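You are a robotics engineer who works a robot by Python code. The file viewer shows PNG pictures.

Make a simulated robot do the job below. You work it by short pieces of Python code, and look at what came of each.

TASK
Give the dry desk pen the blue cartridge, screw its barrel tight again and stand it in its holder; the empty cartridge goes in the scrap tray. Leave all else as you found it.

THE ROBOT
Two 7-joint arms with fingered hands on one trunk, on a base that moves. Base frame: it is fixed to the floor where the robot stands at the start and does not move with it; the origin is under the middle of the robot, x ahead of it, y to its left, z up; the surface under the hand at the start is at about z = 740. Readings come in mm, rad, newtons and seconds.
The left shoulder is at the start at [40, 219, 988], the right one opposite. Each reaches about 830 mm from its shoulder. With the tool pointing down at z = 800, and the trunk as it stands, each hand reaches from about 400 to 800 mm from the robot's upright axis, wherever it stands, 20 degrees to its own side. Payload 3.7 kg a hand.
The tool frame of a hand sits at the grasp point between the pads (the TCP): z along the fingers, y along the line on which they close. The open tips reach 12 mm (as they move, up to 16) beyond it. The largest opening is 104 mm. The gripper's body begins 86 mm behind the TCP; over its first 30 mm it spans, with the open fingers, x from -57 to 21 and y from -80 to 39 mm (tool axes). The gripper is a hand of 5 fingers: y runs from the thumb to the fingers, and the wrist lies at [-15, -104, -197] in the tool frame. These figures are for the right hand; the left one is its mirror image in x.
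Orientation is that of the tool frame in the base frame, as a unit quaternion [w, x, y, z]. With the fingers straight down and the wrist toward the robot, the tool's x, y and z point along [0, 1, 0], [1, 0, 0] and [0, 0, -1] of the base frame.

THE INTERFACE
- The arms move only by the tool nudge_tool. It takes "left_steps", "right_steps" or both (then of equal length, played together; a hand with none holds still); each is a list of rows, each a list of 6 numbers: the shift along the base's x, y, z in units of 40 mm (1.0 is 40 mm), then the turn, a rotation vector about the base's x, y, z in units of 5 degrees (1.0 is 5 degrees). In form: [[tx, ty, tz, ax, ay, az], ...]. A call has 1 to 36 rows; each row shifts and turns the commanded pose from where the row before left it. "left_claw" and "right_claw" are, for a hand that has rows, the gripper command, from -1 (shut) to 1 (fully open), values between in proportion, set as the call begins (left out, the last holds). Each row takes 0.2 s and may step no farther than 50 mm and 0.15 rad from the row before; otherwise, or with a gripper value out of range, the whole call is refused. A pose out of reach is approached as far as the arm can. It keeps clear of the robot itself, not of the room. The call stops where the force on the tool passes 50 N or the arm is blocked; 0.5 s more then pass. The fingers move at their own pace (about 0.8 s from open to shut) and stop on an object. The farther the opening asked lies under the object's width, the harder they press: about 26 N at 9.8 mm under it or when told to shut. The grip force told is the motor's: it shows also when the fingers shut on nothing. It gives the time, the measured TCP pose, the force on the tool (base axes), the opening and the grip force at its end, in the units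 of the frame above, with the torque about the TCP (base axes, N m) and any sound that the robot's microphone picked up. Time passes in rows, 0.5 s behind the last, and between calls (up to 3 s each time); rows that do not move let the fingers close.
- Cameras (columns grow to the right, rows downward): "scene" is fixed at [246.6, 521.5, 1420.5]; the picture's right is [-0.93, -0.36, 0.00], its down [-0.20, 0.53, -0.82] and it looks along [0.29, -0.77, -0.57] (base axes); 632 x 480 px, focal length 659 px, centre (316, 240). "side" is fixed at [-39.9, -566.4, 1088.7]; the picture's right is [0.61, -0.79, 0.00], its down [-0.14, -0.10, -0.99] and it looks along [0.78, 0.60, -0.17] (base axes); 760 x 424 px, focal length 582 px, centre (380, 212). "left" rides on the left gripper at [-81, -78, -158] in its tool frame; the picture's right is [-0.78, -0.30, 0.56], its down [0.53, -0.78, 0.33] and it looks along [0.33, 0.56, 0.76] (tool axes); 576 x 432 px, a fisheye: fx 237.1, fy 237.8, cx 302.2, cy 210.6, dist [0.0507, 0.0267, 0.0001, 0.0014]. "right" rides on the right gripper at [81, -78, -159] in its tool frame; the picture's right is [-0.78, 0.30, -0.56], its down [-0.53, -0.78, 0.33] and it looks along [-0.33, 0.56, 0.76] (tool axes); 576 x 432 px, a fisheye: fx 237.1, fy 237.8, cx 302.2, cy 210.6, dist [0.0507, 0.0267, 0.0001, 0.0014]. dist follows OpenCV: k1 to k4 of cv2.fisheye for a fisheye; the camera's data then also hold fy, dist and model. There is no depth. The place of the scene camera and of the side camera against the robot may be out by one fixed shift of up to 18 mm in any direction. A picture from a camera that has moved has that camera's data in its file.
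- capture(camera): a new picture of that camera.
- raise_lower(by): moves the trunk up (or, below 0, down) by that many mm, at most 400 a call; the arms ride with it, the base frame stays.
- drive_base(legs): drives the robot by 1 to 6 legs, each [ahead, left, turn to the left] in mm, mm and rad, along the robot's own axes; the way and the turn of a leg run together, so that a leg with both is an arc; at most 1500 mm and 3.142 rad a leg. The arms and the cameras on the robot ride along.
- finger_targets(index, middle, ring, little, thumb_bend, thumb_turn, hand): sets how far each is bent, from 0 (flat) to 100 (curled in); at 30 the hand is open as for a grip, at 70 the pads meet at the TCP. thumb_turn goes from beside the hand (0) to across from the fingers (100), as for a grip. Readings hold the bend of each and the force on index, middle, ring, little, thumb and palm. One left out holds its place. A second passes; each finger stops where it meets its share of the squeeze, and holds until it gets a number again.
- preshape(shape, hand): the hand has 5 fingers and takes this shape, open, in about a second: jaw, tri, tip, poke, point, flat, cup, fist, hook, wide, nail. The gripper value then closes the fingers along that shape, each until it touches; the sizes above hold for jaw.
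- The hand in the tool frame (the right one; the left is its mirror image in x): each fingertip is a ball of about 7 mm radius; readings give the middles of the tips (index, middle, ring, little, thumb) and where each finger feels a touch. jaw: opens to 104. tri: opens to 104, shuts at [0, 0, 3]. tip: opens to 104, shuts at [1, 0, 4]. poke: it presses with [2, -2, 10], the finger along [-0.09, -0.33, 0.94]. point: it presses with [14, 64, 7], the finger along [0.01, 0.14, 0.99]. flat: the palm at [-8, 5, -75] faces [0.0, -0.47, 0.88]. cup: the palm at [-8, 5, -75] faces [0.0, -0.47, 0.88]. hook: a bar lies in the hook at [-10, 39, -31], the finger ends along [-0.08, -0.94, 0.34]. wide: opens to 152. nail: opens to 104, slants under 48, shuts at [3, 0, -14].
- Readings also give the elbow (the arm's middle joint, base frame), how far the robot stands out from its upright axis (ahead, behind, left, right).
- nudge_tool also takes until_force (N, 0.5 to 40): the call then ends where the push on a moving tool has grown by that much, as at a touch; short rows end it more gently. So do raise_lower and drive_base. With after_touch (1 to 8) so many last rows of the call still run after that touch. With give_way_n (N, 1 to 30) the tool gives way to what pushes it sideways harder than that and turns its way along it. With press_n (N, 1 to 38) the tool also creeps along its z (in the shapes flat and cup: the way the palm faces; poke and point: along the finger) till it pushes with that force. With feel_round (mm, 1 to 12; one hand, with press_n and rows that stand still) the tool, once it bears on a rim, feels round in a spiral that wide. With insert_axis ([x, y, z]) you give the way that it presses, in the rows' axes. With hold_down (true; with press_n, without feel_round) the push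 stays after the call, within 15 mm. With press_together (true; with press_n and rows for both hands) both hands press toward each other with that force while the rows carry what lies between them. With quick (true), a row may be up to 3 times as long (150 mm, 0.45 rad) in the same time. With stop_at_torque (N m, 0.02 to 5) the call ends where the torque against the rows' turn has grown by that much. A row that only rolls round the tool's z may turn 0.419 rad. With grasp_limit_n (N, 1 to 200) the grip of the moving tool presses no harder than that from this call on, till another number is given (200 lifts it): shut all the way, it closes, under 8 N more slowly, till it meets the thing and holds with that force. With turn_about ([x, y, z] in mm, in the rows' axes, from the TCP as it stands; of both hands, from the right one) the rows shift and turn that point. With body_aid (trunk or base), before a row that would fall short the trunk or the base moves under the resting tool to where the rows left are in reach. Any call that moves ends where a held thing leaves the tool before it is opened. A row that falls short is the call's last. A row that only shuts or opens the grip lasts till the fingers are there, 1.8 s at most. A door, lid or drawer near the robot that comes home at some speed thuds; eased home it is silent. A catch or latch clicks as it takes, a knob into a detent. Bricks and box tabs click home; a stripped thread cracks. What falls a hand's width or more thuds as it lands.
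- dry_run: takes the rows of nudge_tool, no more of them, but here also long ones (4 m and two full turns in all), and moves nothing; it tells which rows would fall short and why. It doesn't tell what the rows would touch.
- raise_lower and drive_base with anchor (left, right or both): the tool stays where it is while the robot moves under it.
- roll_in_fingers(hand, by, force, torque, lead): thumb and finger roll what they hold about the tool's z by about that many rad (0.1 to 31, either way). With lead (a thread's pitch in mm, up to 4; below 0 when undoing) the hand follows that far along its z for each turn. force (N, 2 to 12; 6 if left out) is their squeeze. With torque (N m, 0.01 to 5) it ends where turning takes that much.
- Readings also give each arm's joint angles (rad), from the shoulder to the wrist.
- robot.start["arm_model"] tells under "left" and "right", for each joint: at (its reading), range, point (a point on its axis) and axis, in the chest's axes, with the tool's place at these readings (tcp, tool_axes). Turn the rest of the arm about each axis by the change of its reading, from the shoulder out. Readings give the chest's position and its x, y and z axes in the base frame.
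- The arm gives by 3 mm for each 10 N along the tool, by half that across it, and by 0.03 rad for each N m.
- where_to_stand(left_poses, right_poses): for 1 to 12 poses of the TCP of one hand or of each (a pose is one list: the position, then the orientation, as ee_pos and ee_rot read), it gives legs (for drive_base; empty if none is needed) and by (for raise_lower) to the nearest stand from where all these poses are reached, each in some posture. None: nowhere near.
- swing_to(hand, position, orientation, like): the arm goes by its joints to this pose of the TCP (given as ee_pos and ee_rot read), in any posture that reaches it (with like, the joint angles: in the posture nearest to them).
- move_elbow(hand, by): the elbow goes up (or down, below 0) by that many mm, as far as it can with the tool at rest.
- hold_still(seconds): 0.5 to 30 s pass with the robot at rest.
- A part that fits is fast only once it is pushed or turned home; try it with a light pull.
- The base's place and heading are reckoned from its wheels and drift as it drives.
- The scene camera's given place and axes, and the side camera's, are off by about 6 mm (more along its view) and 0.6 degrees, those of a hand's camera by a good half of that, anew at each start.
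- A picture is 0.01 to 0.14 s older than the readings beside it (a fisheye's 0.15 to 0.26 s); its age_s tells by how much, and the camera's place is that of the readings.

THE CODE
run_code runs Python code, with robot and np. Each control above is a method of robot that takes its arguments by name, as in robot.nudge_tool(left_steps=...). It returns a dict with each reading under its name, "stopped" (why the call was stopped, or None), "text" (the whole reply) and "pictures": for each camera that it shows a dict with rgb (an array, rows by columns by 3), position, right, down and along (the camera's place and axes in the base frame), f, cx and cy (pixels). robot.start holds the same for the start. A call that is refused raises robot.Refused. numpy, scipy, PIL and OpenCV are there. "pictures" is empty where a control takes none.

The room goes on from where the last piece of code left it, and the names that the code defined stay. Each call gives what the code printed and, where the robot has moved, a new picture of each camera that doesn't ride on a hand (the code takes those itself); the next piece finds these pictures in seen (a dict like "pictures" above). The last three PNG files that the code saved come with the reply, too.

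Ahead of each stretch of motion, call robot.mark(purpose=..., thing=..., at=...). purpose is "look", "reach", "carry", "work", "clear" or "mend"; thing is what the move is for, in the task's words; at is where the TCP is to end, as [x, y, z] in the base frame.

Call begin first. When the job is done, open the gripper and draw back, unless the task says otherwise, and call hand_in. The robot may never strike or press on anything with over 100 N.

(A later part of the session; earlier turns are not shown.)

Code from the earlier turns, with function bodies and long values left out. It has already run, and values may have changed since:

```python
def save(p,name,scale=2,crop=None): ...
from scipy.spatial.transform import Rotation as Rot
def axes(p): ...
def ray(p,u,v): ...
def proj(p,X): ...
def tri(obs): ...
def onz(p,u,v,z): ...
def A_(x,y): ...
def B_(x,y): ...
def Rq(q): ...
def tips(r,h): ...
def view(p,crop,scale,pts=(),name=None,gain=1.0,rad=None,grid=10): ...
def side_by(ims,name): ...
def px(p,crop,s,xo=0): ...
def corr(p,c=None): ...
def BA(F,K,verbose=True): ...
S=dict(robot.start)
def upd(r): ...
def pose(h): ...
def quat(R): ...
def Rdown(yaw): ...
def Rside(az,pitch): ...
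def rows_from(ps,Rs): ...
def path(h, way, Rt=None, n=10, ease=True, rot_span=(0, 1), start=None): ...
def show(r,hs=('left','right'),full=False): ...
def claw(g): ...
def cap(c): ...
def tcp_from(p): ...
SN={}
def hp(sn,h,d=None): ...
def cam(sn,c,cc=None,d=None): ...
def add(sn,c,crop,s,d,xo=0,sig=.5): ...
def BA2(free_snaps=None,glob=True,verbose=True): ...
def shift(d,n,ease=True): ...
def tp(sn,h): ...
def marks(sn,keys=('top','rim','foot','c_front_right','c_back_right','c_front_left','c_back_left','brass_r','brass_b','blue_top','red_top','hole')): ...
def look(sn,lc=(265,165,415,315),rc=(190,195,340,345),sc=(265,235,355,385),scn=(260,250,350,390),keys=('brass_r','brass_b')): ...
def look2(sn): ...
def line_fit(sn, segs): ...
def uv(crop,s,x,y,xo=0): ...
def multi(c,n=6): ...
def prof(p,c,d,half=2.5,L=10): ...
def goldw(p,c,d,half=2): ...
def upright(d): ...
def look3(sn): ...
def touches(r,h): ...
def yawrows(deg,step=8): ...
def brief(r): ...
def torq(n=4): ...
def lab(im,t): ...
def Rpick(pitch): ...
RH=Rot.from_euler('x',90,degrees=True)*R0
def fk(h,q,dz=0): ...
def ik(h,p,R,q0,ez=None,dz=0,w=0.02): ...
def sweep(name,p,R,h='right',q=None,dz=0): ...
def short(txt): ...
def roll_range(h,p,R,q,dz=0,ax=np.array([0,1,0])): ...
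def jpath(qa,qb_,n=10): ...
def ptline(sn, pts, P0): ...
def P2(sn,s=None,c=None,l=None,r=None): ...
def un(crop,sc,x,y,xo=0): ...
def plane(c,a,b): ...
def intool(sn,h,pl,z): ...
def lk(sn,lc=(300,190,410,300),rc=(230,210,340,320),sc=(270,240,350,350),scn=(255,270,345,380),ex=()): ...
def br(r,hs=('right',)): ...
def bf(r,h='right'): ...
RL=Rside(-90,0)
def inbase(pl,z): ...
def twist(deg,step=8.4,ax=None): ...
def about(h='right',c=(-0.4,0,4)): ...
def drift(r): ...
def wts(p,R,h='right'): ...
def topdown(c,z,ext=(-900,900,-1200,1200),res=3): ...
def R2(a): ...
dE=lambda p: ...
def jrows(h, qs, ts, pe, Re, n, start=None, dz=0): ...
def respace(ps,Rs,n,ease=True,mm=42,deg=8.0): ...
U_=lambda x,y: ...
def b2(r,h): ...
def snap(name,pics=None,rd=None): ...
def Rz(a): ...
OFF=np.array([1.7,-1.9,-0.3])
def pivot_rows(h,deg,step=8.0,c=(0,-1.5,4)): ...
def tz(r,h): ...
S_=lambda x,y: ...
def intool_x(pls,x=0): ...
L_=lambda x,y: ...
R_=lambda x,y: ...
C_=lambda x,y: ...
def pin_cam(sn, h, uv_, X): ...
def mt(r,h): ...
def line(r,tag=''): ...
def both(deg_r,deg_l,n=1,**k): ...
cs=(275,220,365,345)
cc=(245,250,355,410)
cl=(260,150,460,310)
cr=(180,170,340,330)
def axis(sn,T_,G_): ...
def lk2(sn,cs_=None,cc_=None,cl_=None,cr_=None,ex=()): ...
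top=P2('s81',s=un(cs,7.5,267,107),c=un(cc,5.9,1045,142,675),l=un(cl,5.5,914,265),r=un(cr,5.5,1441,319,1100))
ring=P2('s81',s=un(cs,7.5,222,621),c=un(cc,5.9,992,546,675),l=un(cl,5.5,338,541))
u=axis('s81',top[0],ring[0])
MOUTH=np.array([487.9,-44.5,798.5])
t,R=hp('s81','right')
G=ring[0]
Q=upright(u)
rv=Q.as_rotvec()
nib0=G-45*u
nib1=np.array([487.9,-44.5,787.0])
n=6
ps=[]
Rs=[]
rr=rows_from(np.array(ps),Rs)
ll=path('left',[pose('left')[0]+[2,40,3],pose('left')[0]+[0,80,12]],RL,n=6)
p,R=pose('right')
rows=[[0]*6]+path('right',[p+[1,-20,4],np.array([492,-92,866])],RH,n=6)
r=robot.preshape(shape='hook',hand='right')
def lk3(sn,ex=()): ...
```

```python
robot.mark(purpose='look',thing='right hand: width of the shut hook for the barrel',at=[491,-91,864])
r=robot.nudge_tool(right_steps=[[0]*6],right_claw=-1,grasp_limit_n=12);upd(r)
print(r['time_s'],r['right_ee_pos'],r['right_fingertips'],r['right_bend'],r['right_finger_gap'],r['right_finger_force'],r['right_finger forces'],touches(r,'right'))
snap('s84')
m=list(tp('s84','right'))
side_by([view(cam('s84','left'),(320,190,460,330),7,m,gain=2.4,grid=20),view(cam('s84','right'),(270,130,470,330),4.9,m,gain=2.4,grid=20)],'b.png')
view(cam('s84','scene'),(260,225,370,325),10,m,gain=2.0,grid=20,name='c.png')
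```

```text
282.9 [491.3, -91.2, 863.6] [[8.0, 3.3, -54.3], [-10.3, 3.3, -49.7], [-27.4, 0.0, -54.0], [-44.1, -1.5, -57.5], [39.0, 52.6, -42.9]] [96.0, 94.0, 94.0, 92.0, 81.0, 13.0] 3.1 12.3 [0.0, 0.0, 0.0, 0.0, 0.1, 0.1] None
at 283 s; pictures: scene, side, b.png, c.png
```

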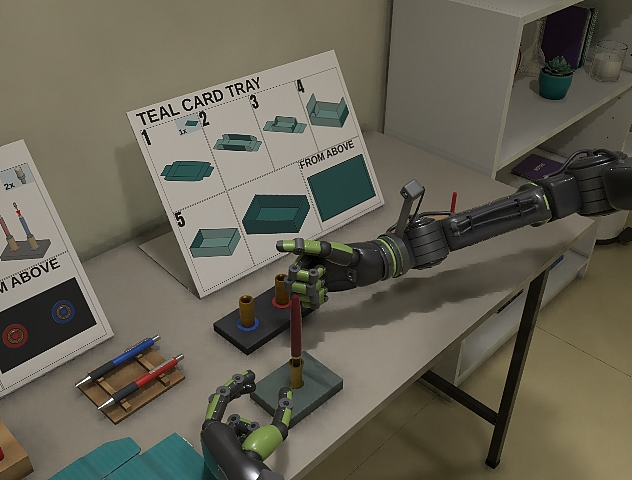

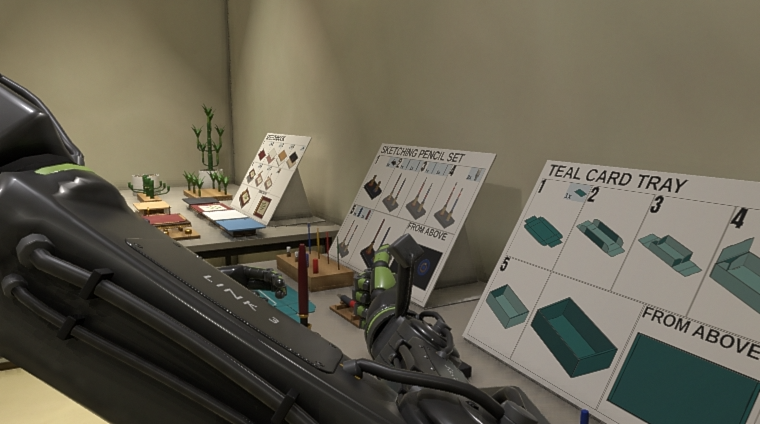

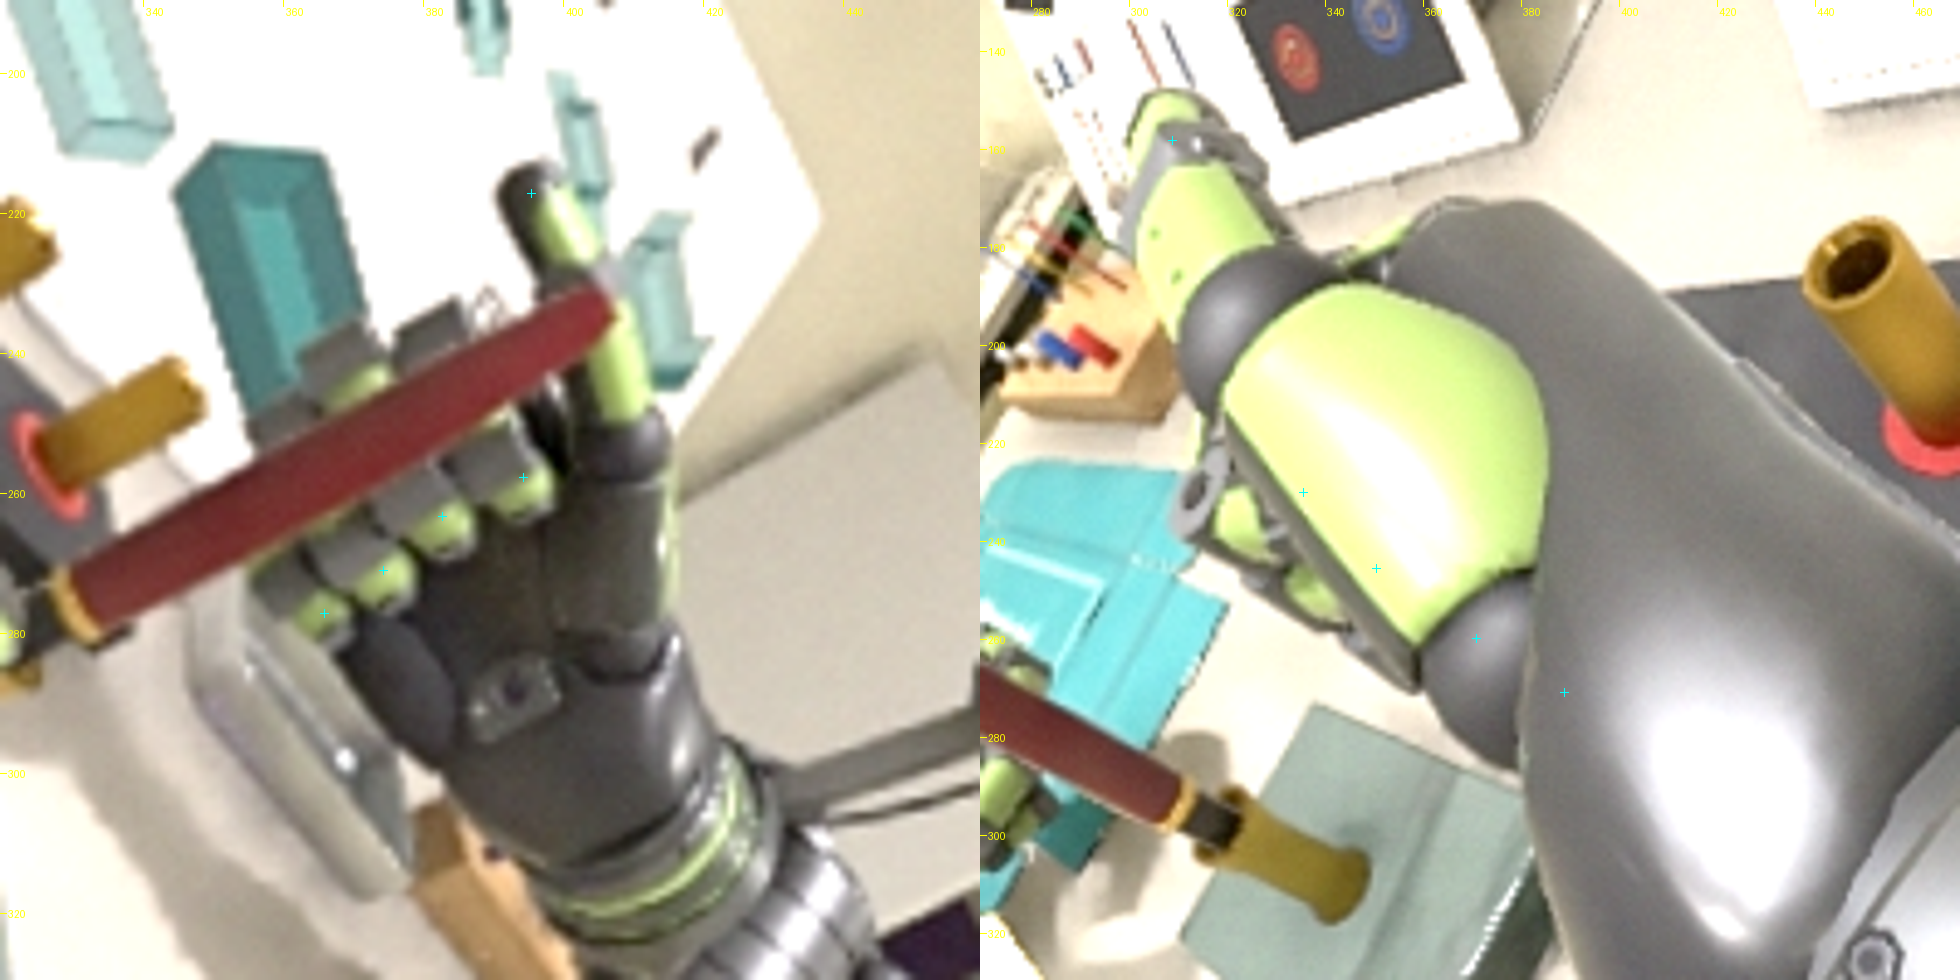

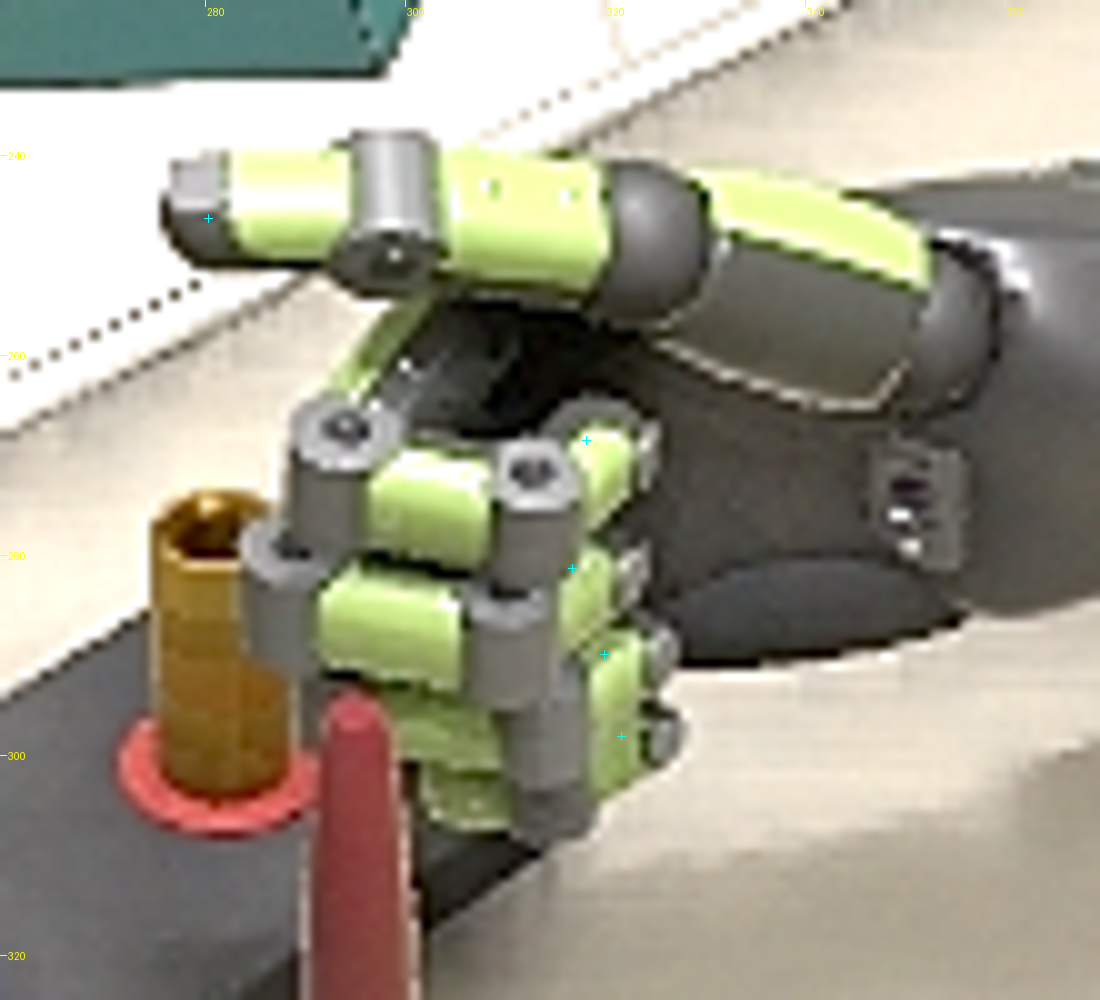

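```python
def tool_at(sn,h,c,uv,x):
    t,R=hp(sn,h);o,d_=ray(cam(sn,c),*uv);o=R.inv().apply(o-t);d_=R.inv().apply(d_);return (o+d_*(x-o[0])/d_[0]).round(1)
c1=(260,225,370,325)
for nm,xy,x in[('iPIP',(347,430),16.5),('iDIP',(530,470),15.5),('itip',(597,440),8),('mPIP',(290,547),-1.5),('mDIP',(508,597),-2.5)]:
    print('shut',nm,tool_at('s84','right','scene',un(c1,10,*xy),x))
c2=(240,235,380,395)
for nm,xy,x in[('iPIP',(1196,124),16.5),('iDIP',(1195,196),15.5),('itip',(1245,262),7.6),('mDIP',(1158,277),-2),('iprox_a',(1230,145),12),('iprox_b',(1350,122),12),('mprox_a',(1245,205),-5),('mprox_b',(1350,180),-5),('rprox_b',(1348,243),-23),('lprox_b',(1395,300),-40)]:
    print('open',nm,tool_at('s83','right','scene',un(c2,5.7,*xy,975),x))
# tri grip, pen between tips (s81) and open (s80)
for sn,pp,dd in[('s81',(942,165),(946,246)),('s80',(837,209),(822,295)),('s79',(930,179),(937,263))]:
    print(sn,tool_at(sn,'right','scene',un(cc,5.9,*pp,675),16.5),tool_at(sn,'right','scene',un(cc,5.9,*dd,675),15.5),SN[sn]['tips']['right'][0])
print('ring100',tool_at('s80','right','scene',un(cc,5.9,896,367,675),-17))
view(cam('s83','scene'),(260,225,370,325),10,list(tp('s83','right')),gain=2.6,grid=20,name='c.png');
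```

```text
shut iPIP [ 16.5  29.6 -34.4]
shut iDIP [ 15.5   4.7 -36.4]
shut itip [  8.    2.1 -55. ]
shut mPIP [ -1.5  36.  -29.9]
shut mDIP [ -2.5   5.8 -31.8]
open iPIP [ 16.5  59.  -49.8]
open iDIP [ 15.5  48.7 -25.2]
open itip [  7.6  32.5 -16.1]
open mDIP [ -2.   53.9 -14.8]
open iprox_a [ 12.   50.7 -50.6]
open iprox_b [ 12.   27.7 -69.4]
open mprox_a [ -5.   47.3 -50.8]
open mprox_b [ -5.   27.6 -69.1]
open rprox_b [-23.   27.5 -67.5]
open lprox_b [-40.   16.4 -70.8]
s81 [ 16.5  25.8 -37.6] [ 15.5  17.3 -13. ] [9.1 8.7 4.3]
s80 [ 16.5  39.6 -37.9] [ 15.5  34.1 -11.6] [ 8.4 25.2  4.4]
s79 [ 16.5  24.8 -37.7] [ 15.5  15.5 -12.5] [9.1 7.  3.7]
ring100 [-17.   24.9 -29.5]
at 283 s; pictures: c.png
```

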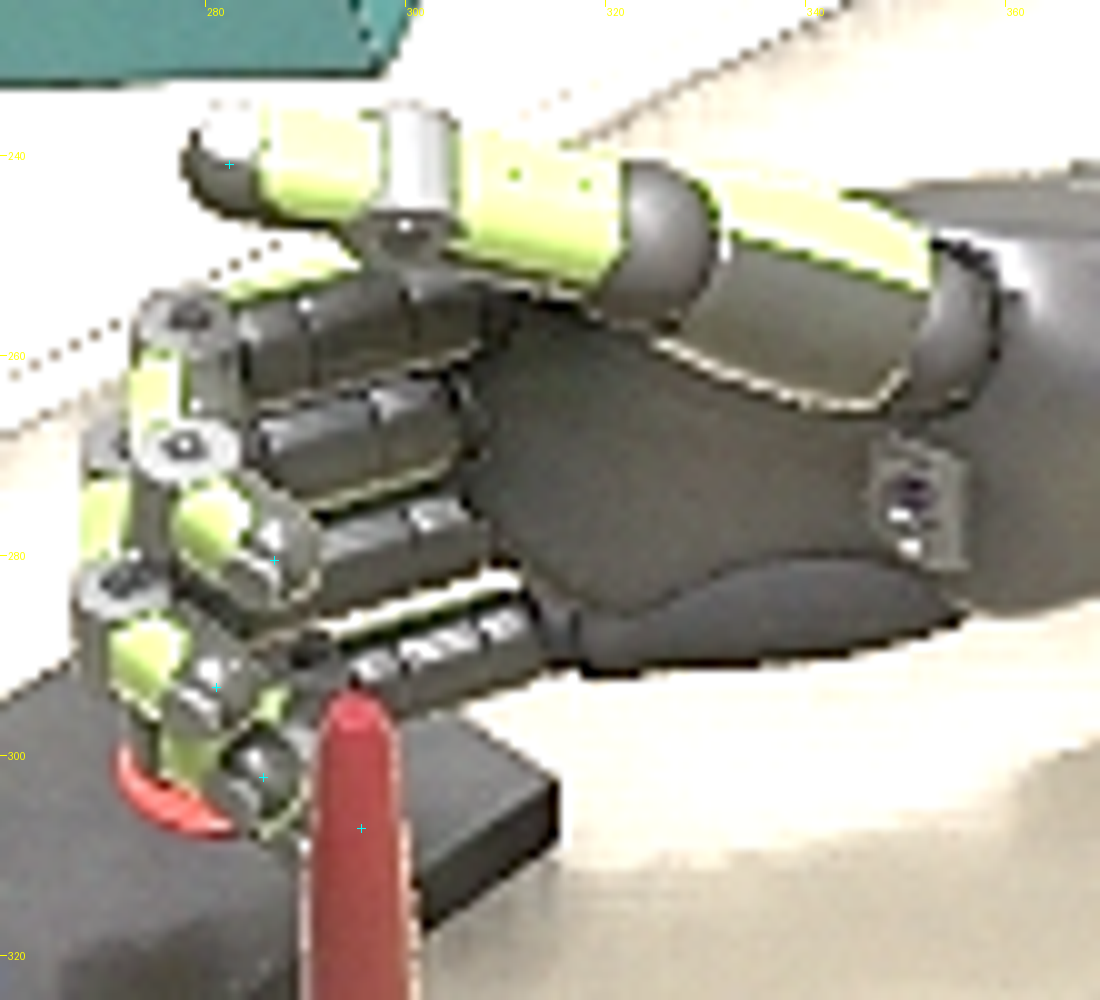

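```python
ut=np.array([1,0.09,0.11]);ut/=np.linalg.norm(ut)
RK=upright(RH.apply(ut))*RH
loop=np.array([8,15.5,-51.0])
Pk=np.array([487.9,-44.5,877.5])-RK.apply(loop)-OFF
print(Pk,RK.apply(ut),'little low',(Pk+RK.apply([-53,12,-55])).round(0),'edge',(Pk+RK.apply([-58,-20,-120])).round(0),'wrist',(Pk+RK.apply([-15,-104,-197])).round(0))
rows=path('right',[Pk+[12,-55,0],Pk+[11,-10,0],Pk],RK,n=11,rot_span=(0,.5))
d_=robot.dry_run(right_steps=rows);print(d_['text'][:300])
q,e,el=ik('right',Pk,RK,np.array(S['right_joint angles']));print(q.round(2),e,el)
pts=fk('right',q)[2];print([p.round(0) for p in pts])
```

```text
[471.22598739   9.04287348 874.05265892] [-7.19124155e-17 -1.19283268e-16  1.00000000e+00] little low [488. -40. 817.] edge [ 457. -104.  802.] wrist [ 370. -185.  828.]
every row is in reach
right fingertips at the last pose, as now bent (base frame): [[474.0, -46.0, 879.0], [476.0, -41.0, 861.0], [474.0, -43.0, 844.0], [475.0, -45.0, 826.0], [522.0, -39.0, 915.0]]
[ 0.53  0.69 -1.    1.81  0.61  0.17  1.76] 0.0007376135513771212 [ 175.00309202 -403.75475868  849.10207306]
[array([  38., -146., 1065.]), array([  38., -215., 1065.]), array([  74., -275., 1001.]), array([ 175., -404.,  849.]), array([ 245., -340.,  833.]), array([ 369., -185.,  828.]), array([ 402., -141.,  836.])]
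at 283 s; pictures: scene, side
```

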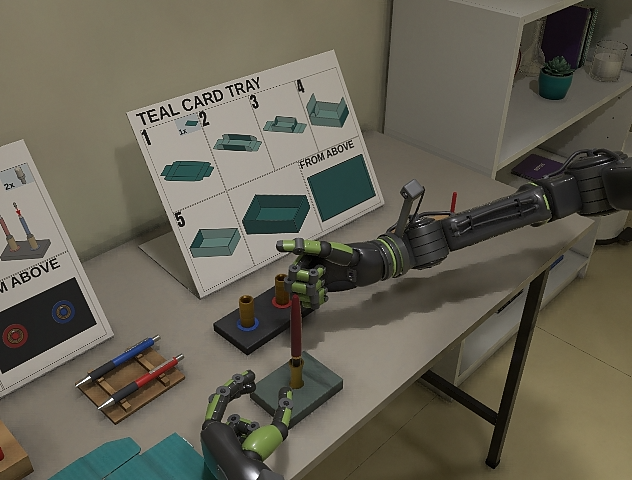

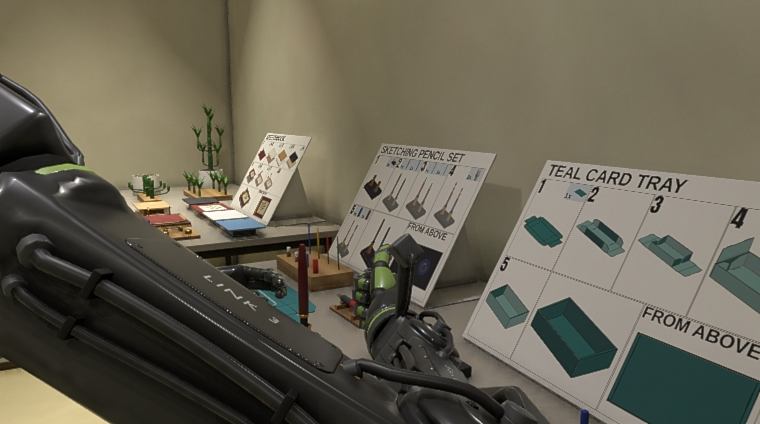

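```python
RK=Rz(15)*upright(RH.apply(ut))*RH
Pk=np.array([487.9,-44.5,877.5])-RK.apply(loop)-OFF
robot.mark(purpose='reach',thing='desk pen barrel (fist grip)',at=[float(x) for x in Pk.round()])
Y=Rz(15)
rows=path('right',[Pk+Y.apply([13,-58,0]),Pk+Y.apply([12,-8,0]),Pk+Y.apply([2,0,0])],RK,n=12,rot_span=(0,.45))
r=robot.nudge_tool(right_steps=rows,right_claw=1.0,grasp_limit_n=5);upd(r)
print(r['time_s'],r['stopped'],r['right_ee_pos'],Pk,r['right_contact_force'],r['right_fingertips'],r['right_finger forces'],touches(r,'right'),r['right_joint angles'])
snap('s85');m=list(tp('s85','right'))+[MOUTH,MOUTH+[0,0,109]]
side_by([view(cam('s85','left'),(300,180,460,330),6.5,m,gain=2.2,grid=20),view(cam('s85','right'),(240,110,440,330),4.43,m,gain=2.2,grid=20)],'b.png')
side_by([view(cam('s85','side'),(250,220,370,350),7.5,m,gain=1.8,grid=20),view(cam('s85','scene'),(245,270,355,400),7.5,m,gain=1.8,grid=20)],'c.png')
```

```text
285.8 None [461.2, 3.4, 876.7] [458.3700553    3.40762559 874.05265892] [0.1, 0.1, -0.9] [[8.2, 32.2, -15.8], [-10.4, 36.5, -12.0], [-28.1, 31.1, -15.5], [-45.4, 20.8, -30.1], [48.2, 49.5, -42.1]] [0.1, 0.0, 0.1, 0.1, 0.0, 0.0] None [0.744, 0.731, -1.18, 1.662, 0.087, 0.436, 2.445]
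at 286 s; pictures: scene, side, b.png, c.png
```

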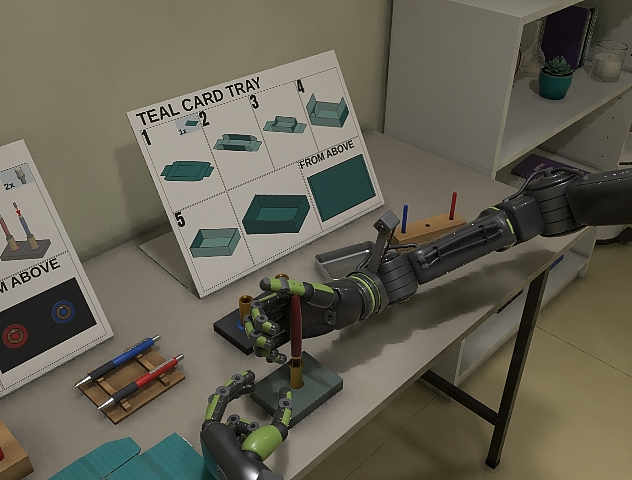

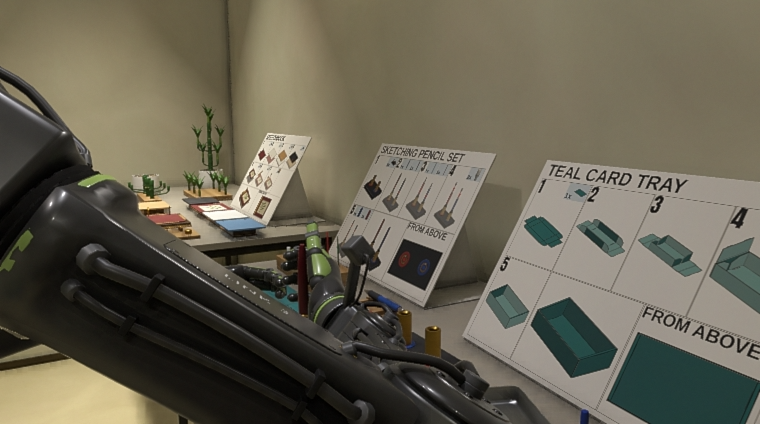

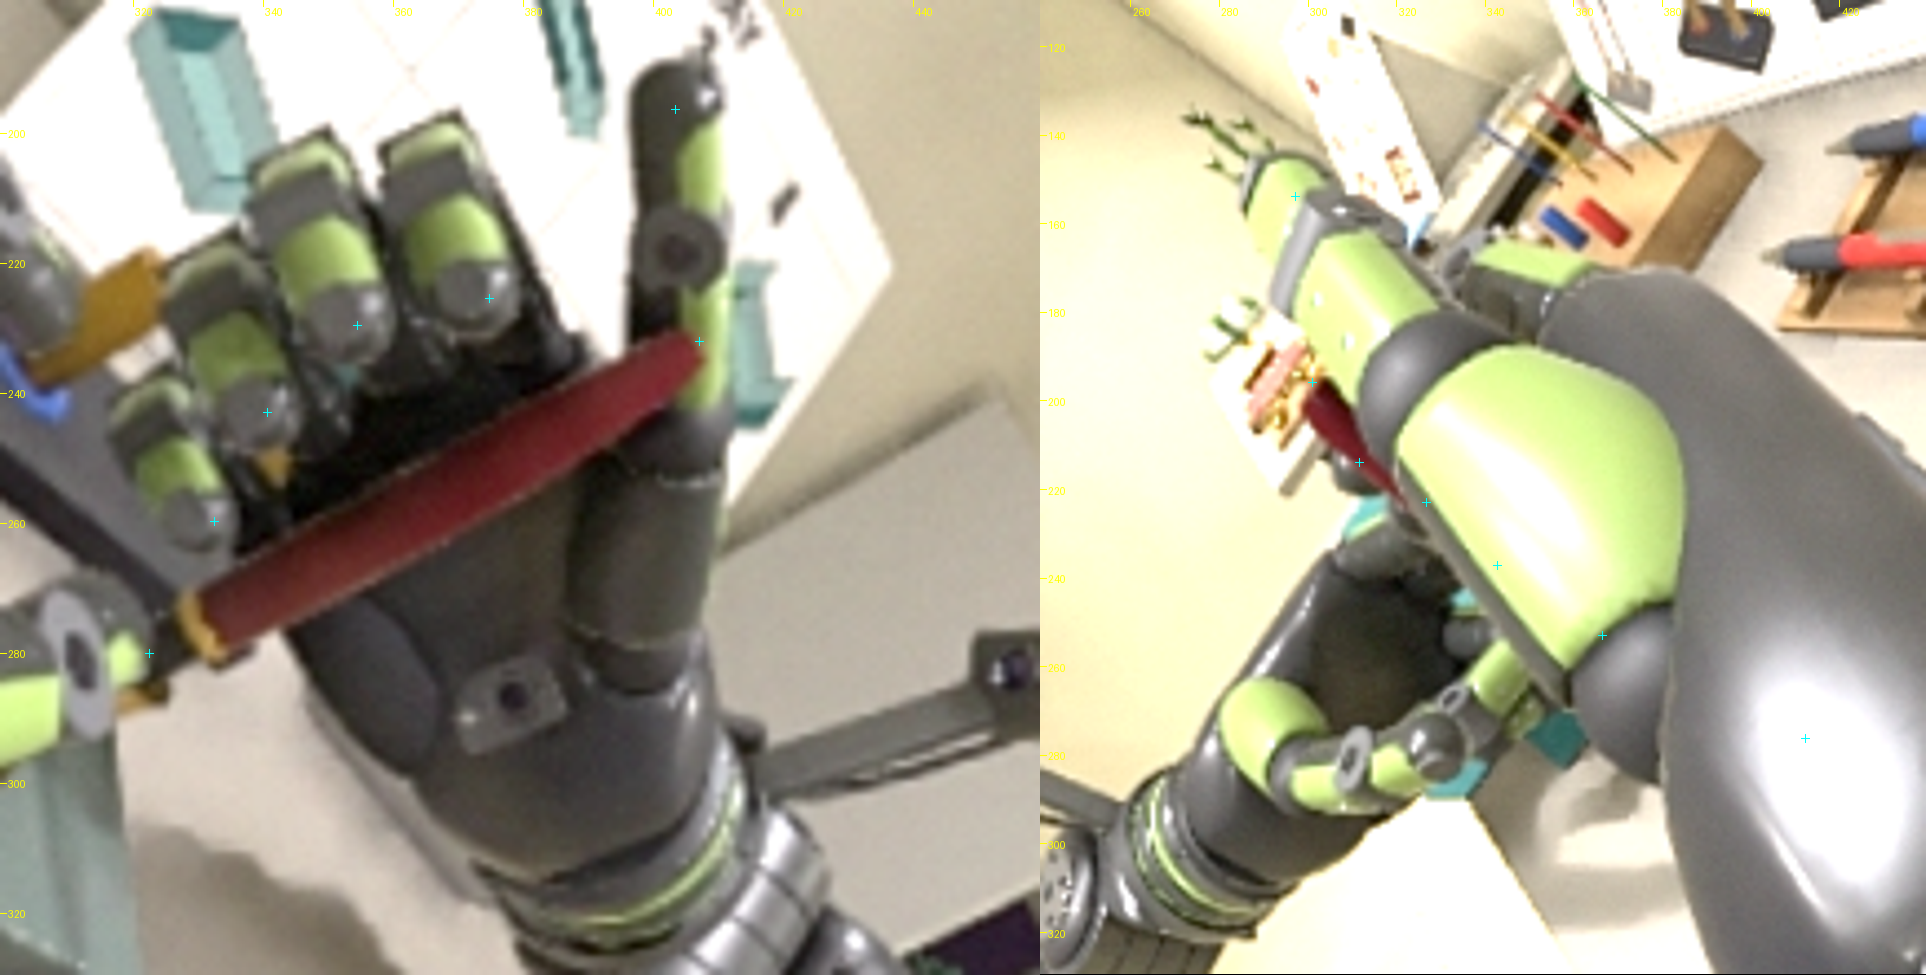

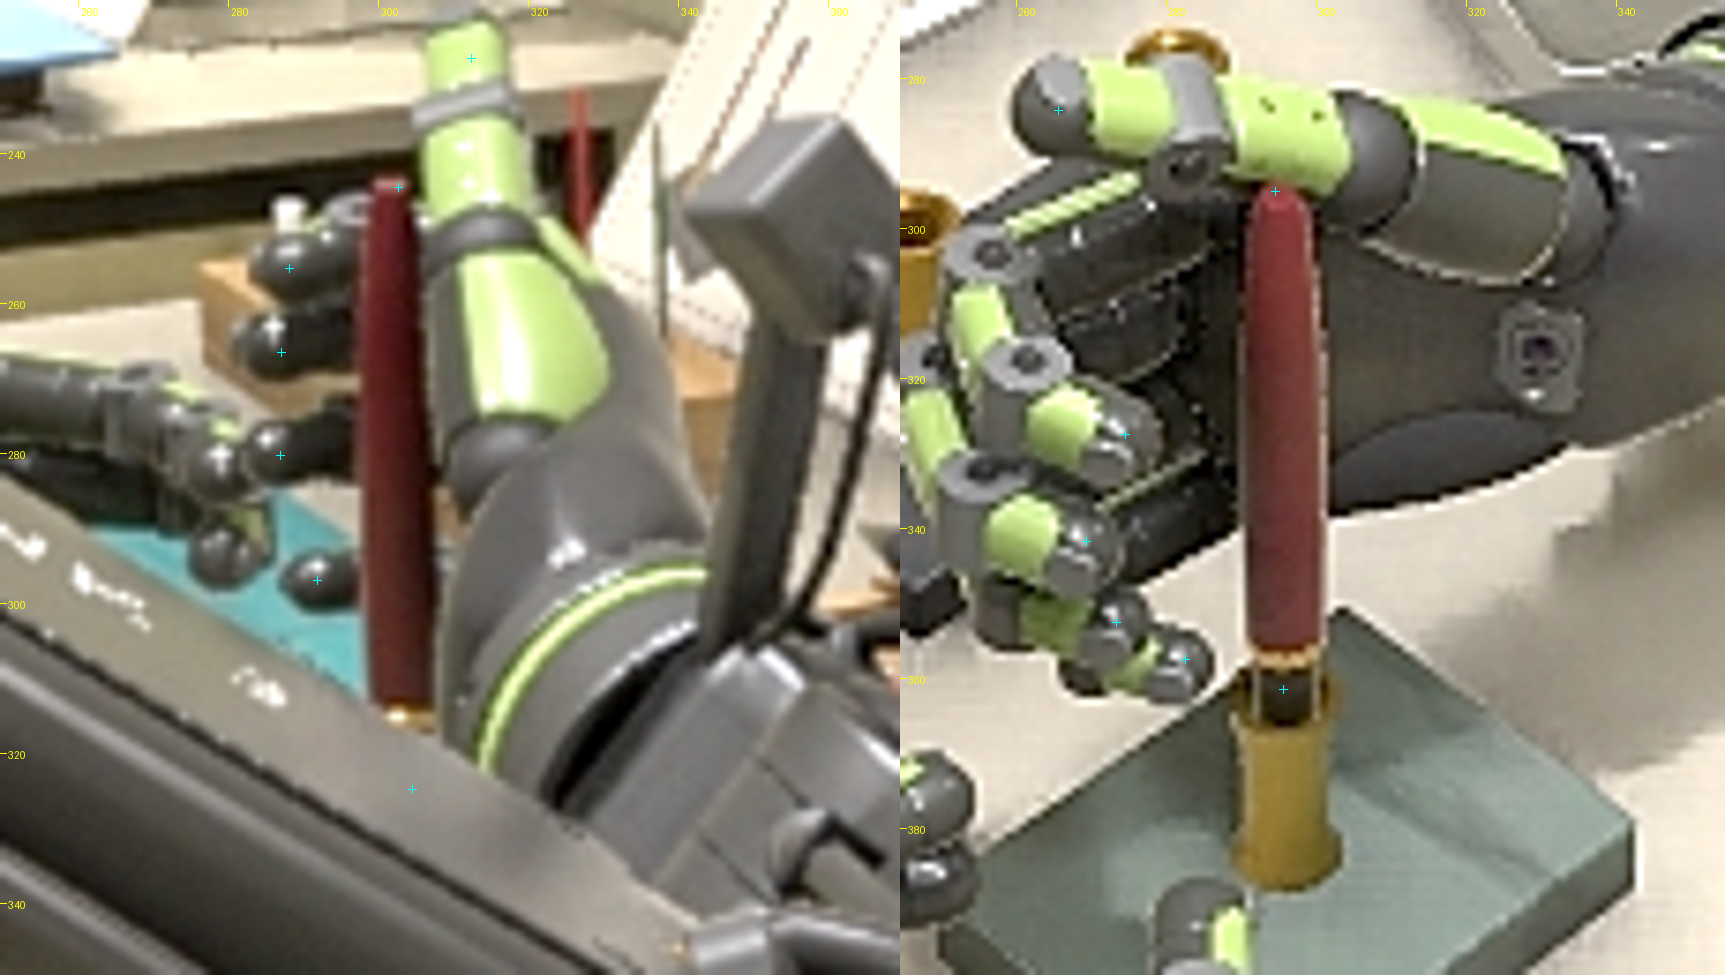

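```python
t,R=hp('s85','right')
for z in(877.5,826):print(R.inv().apply(np.array([487.4,-44.1,z])-t).round(1))
def bk(r):
    print('t',r['time_s'],r.get('stopped') or '',r['right_ee_pos'],'F',r.get('right_mean force',r['right_contact_force']),'T',r['right_torque'],'gap',r['right_finger_gap'],'grip',r['right_finger_force'],'ff',r['right_finger forces'],'\n   bend',r['right_bend'],'tips',r['right_fingertips'][:4],'\n   tch',touches(r,'right'))
r=robot.nudge_tool(right_steps=shift(Y.apply([-2.8,0,0])+[0,0,-1],2,False)+[[0]*6]*8,right_claw=-1,grasp_limit_n=5);upd(r);bk(r)
def lk4(sn,ex=()):
    snap(sn);m=list(tp(sn,'right'))+[MOUTH]+list(ex)
    side_by([view(cam(sn,'left'),(290,170,460,330),6,m,gain=2.2,grid=20),view(cam(sn,'right'),(240,110,440,330),4.36,m,gain=2.2,grid=20)],'b.png')
    side_by([view(cam(sn,'side'),(250,220,370,350),7.5,m,gain=1.8,grid=20),view(cam(sn,'scene'),(245,260,355,400),6.96,m,gain=1.8,grid=20)],'c.png')
lk4('s86',[MOUTH+[0,0,109]])
```

```text
[  5.5  12.3 -50. ]
[-45.5   7.9 -55.5]
t 287.9  [458.6, 3.1, 876.2] F [-0.79, 0.8, 0.48] T [0.06, 0.06, -0.07] gap 8.6 grip 5.4 ff [1.1, 0.6, 0.4, 0.3, 1.6, 0.1] 
   bend [91.0, 92.0, 92.0, 83.0, 78.0, 13.0] tips [[8.0, 3.0, -46.0], [-10.0, 2.0, -47.2], [-27.2, -0.3, -52.3], [-43.9, 2.9, -47.2]] 
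   tch [[7.1, 8.5, -49.1], [-10.2, 7.3, -49.8], [-27.1, 4.3, -53.6], [-44.5, 6.3, -50.7], [35.7, 16.8, -52.8]]
at 288 s; pictures: scene, side, b.png, c.png
```

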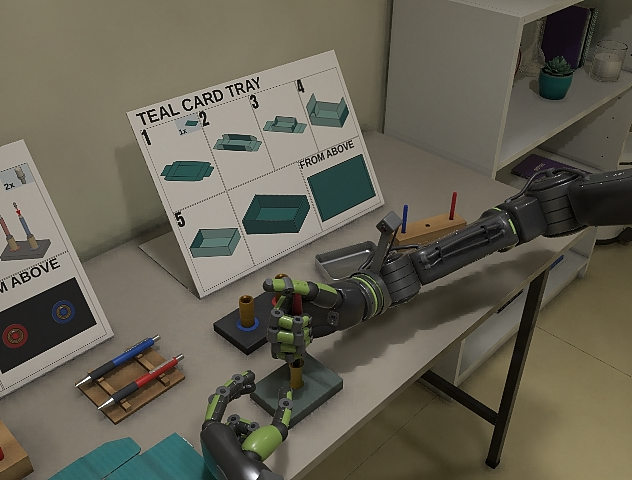

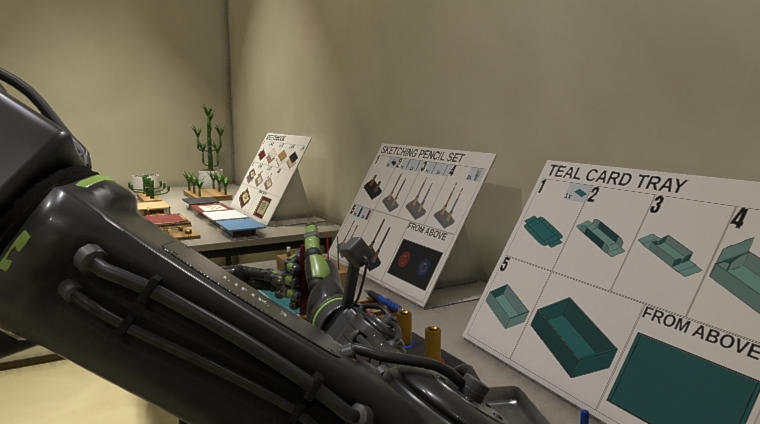

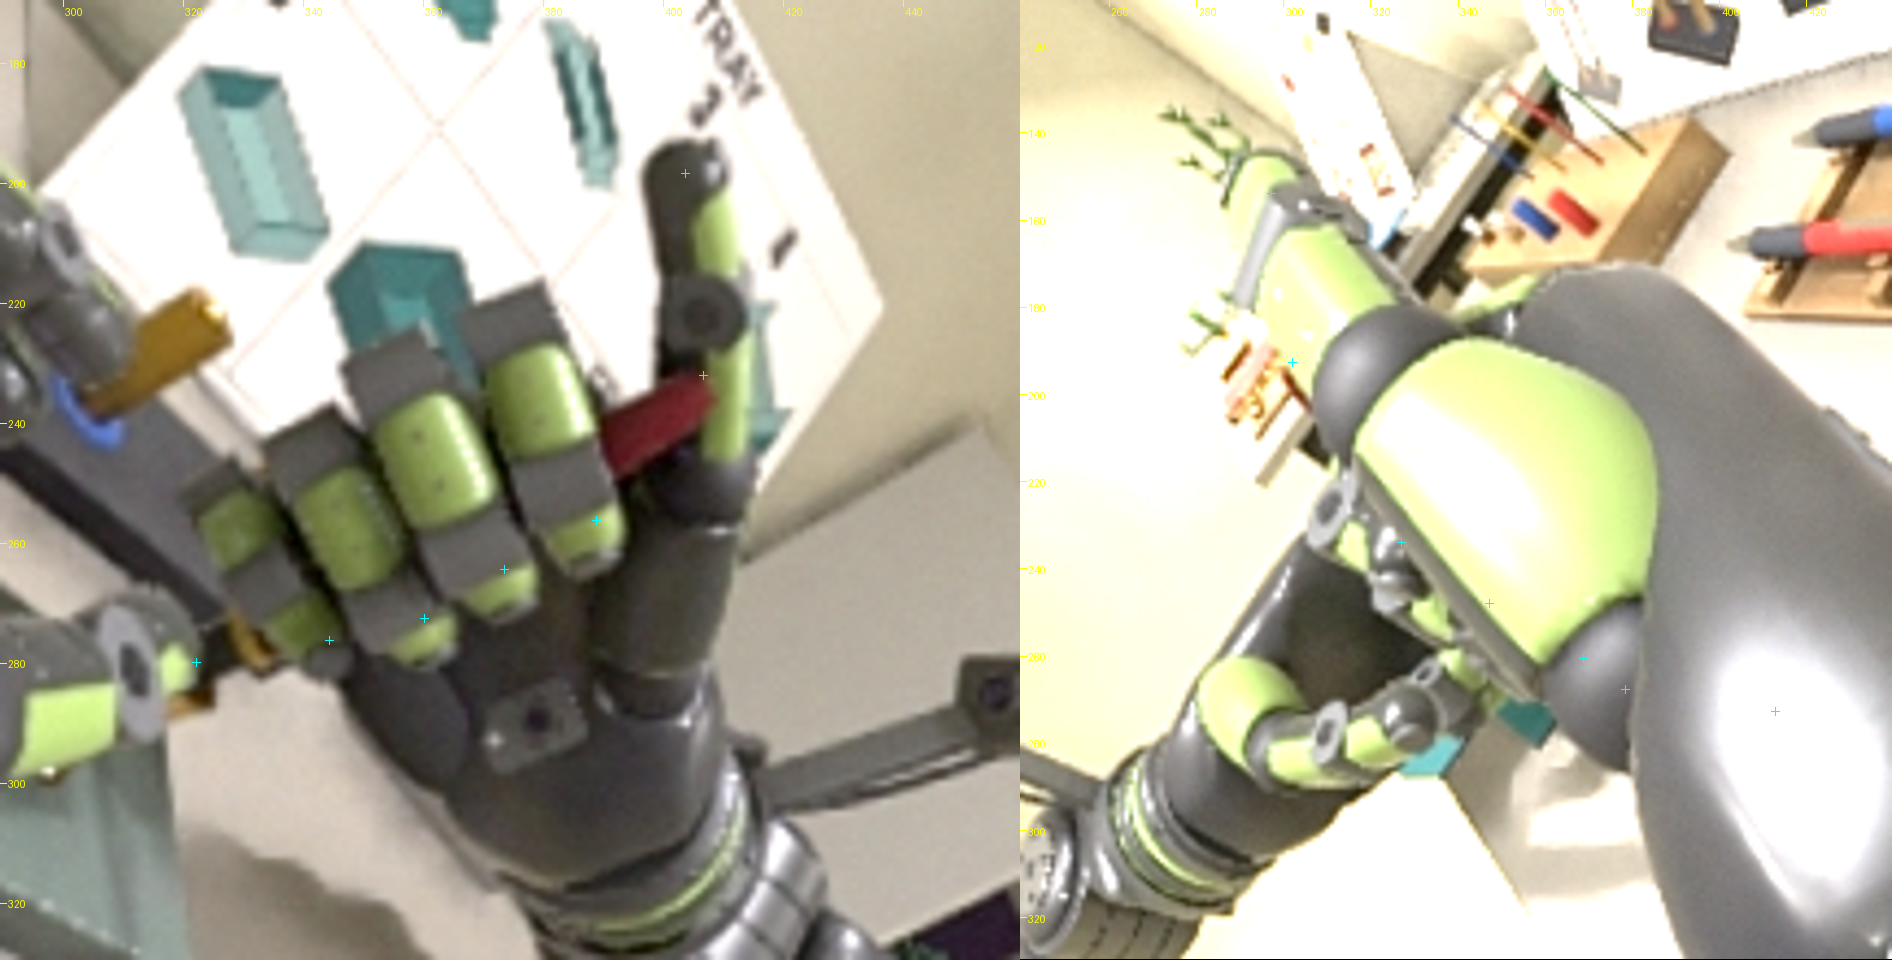

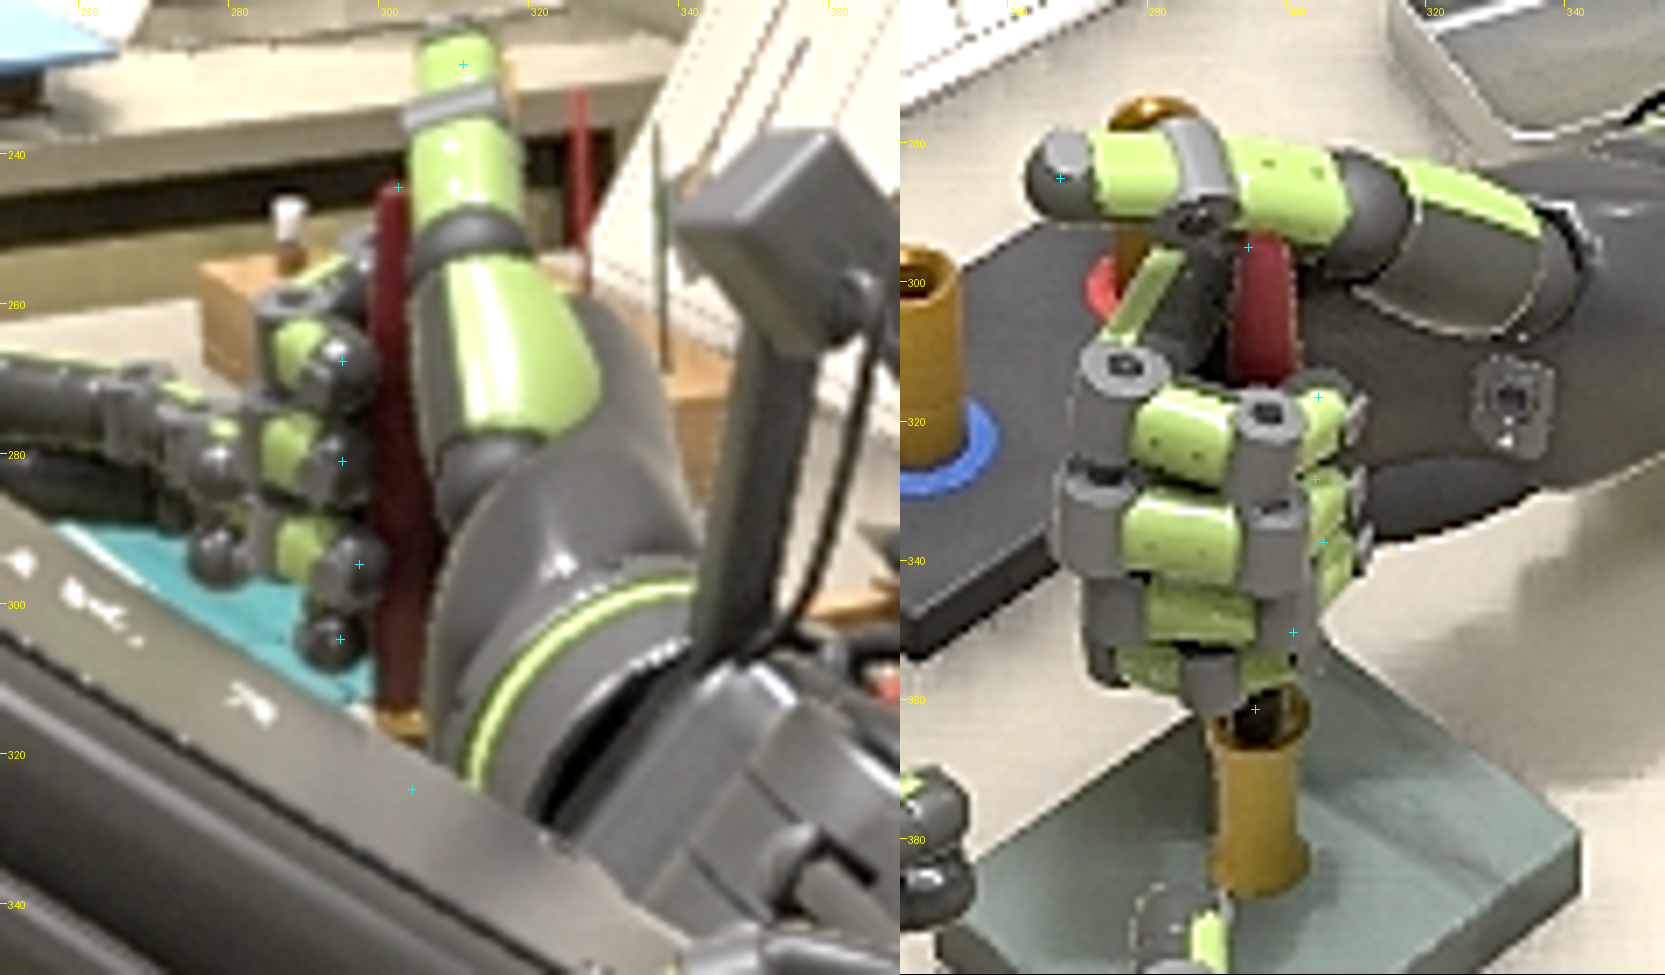

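```python
c3=(245,260,355,400)
print('PIP',tool_at('s86','right','scene',un(c3,6.96,1127,365,900),16.5),'DIP',tool_at('s86','right','scene',un(c3,6.96,1268,412,900),15.5),'mPIP',tool_at('s86','right','scene',un(c3,6.96,1098,482,900),-1.5),'mDIP',tool_at('s86','right','scene',un(c3,6.96,1274,507,900),-2.5))
dv=Y.apply([-0.5,-4.5,0])+[0,0,5]
r=robot.nudge_tool(right_steps=[[0]*6]+shift(dv,2,False),right_claw=-0.25);upd(r);bk(r)
r=robot.nudge_tool(right_steps=[[0]*6]*4,right_claw=-1,grasp_limit_n=7);upd(r);bk(r)
lk4('s87',[MOUTH+[0,0,109]])
```

```text
PIP [ 16.5  35.3 -36.3] DIP [ 15.5  10.4 -29.7] mPIP [ -1.5  37.6 -26.9] mDIP [ -2.5   7.6 -27.8]
t 289.2  [459.4, -1.8, 879.5] F [-2.1, 2.3, -0.6] T [0.16, 0.12, -0.02] gap 14.9 grip 0.0 ff [0.1, 0.1, 0.0, 3.2, 1.2, 0.0] 
   bend [84.0, 82.0, 83.0, 85.0, 75.0, 13.0] tips [[6.9, 7.7, -38.2], [-10.0, 9.3, -34.1], [-26.7, 5.1, -39.0], [-43.6, 1.7, -49.1]] 
   tch [None, None, None, [-44.3, 6.5, -51.6], [34.0, 15.8, -54.0]]
t 290.4  [459.5, -1.7, 879.5] F [-1.66, 1.39, 0.09] T [0.1, 0.18, -0.01] gap 8.0 grip 6.9 ff [0.9, 0.2, 0.0, 3.0, 1.8, 0.0] 
   bend [92.0, 90.0, 90.0, 86.0, 75.0, 13.0] tips [[7.4, 3.2, -48.7], [-10.5, 3.1, -45.6], [-25.8, 0.6, -50.3], [-43.9, 0.8, -50.5]] 
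   tch [[5.6, 7.8, -49.3], None, None, [-45.4, 7.1, -51.2], [33.7, 16.3, -54.3]]
at 290 s; pictures: scene, side, b.png, c.png
```

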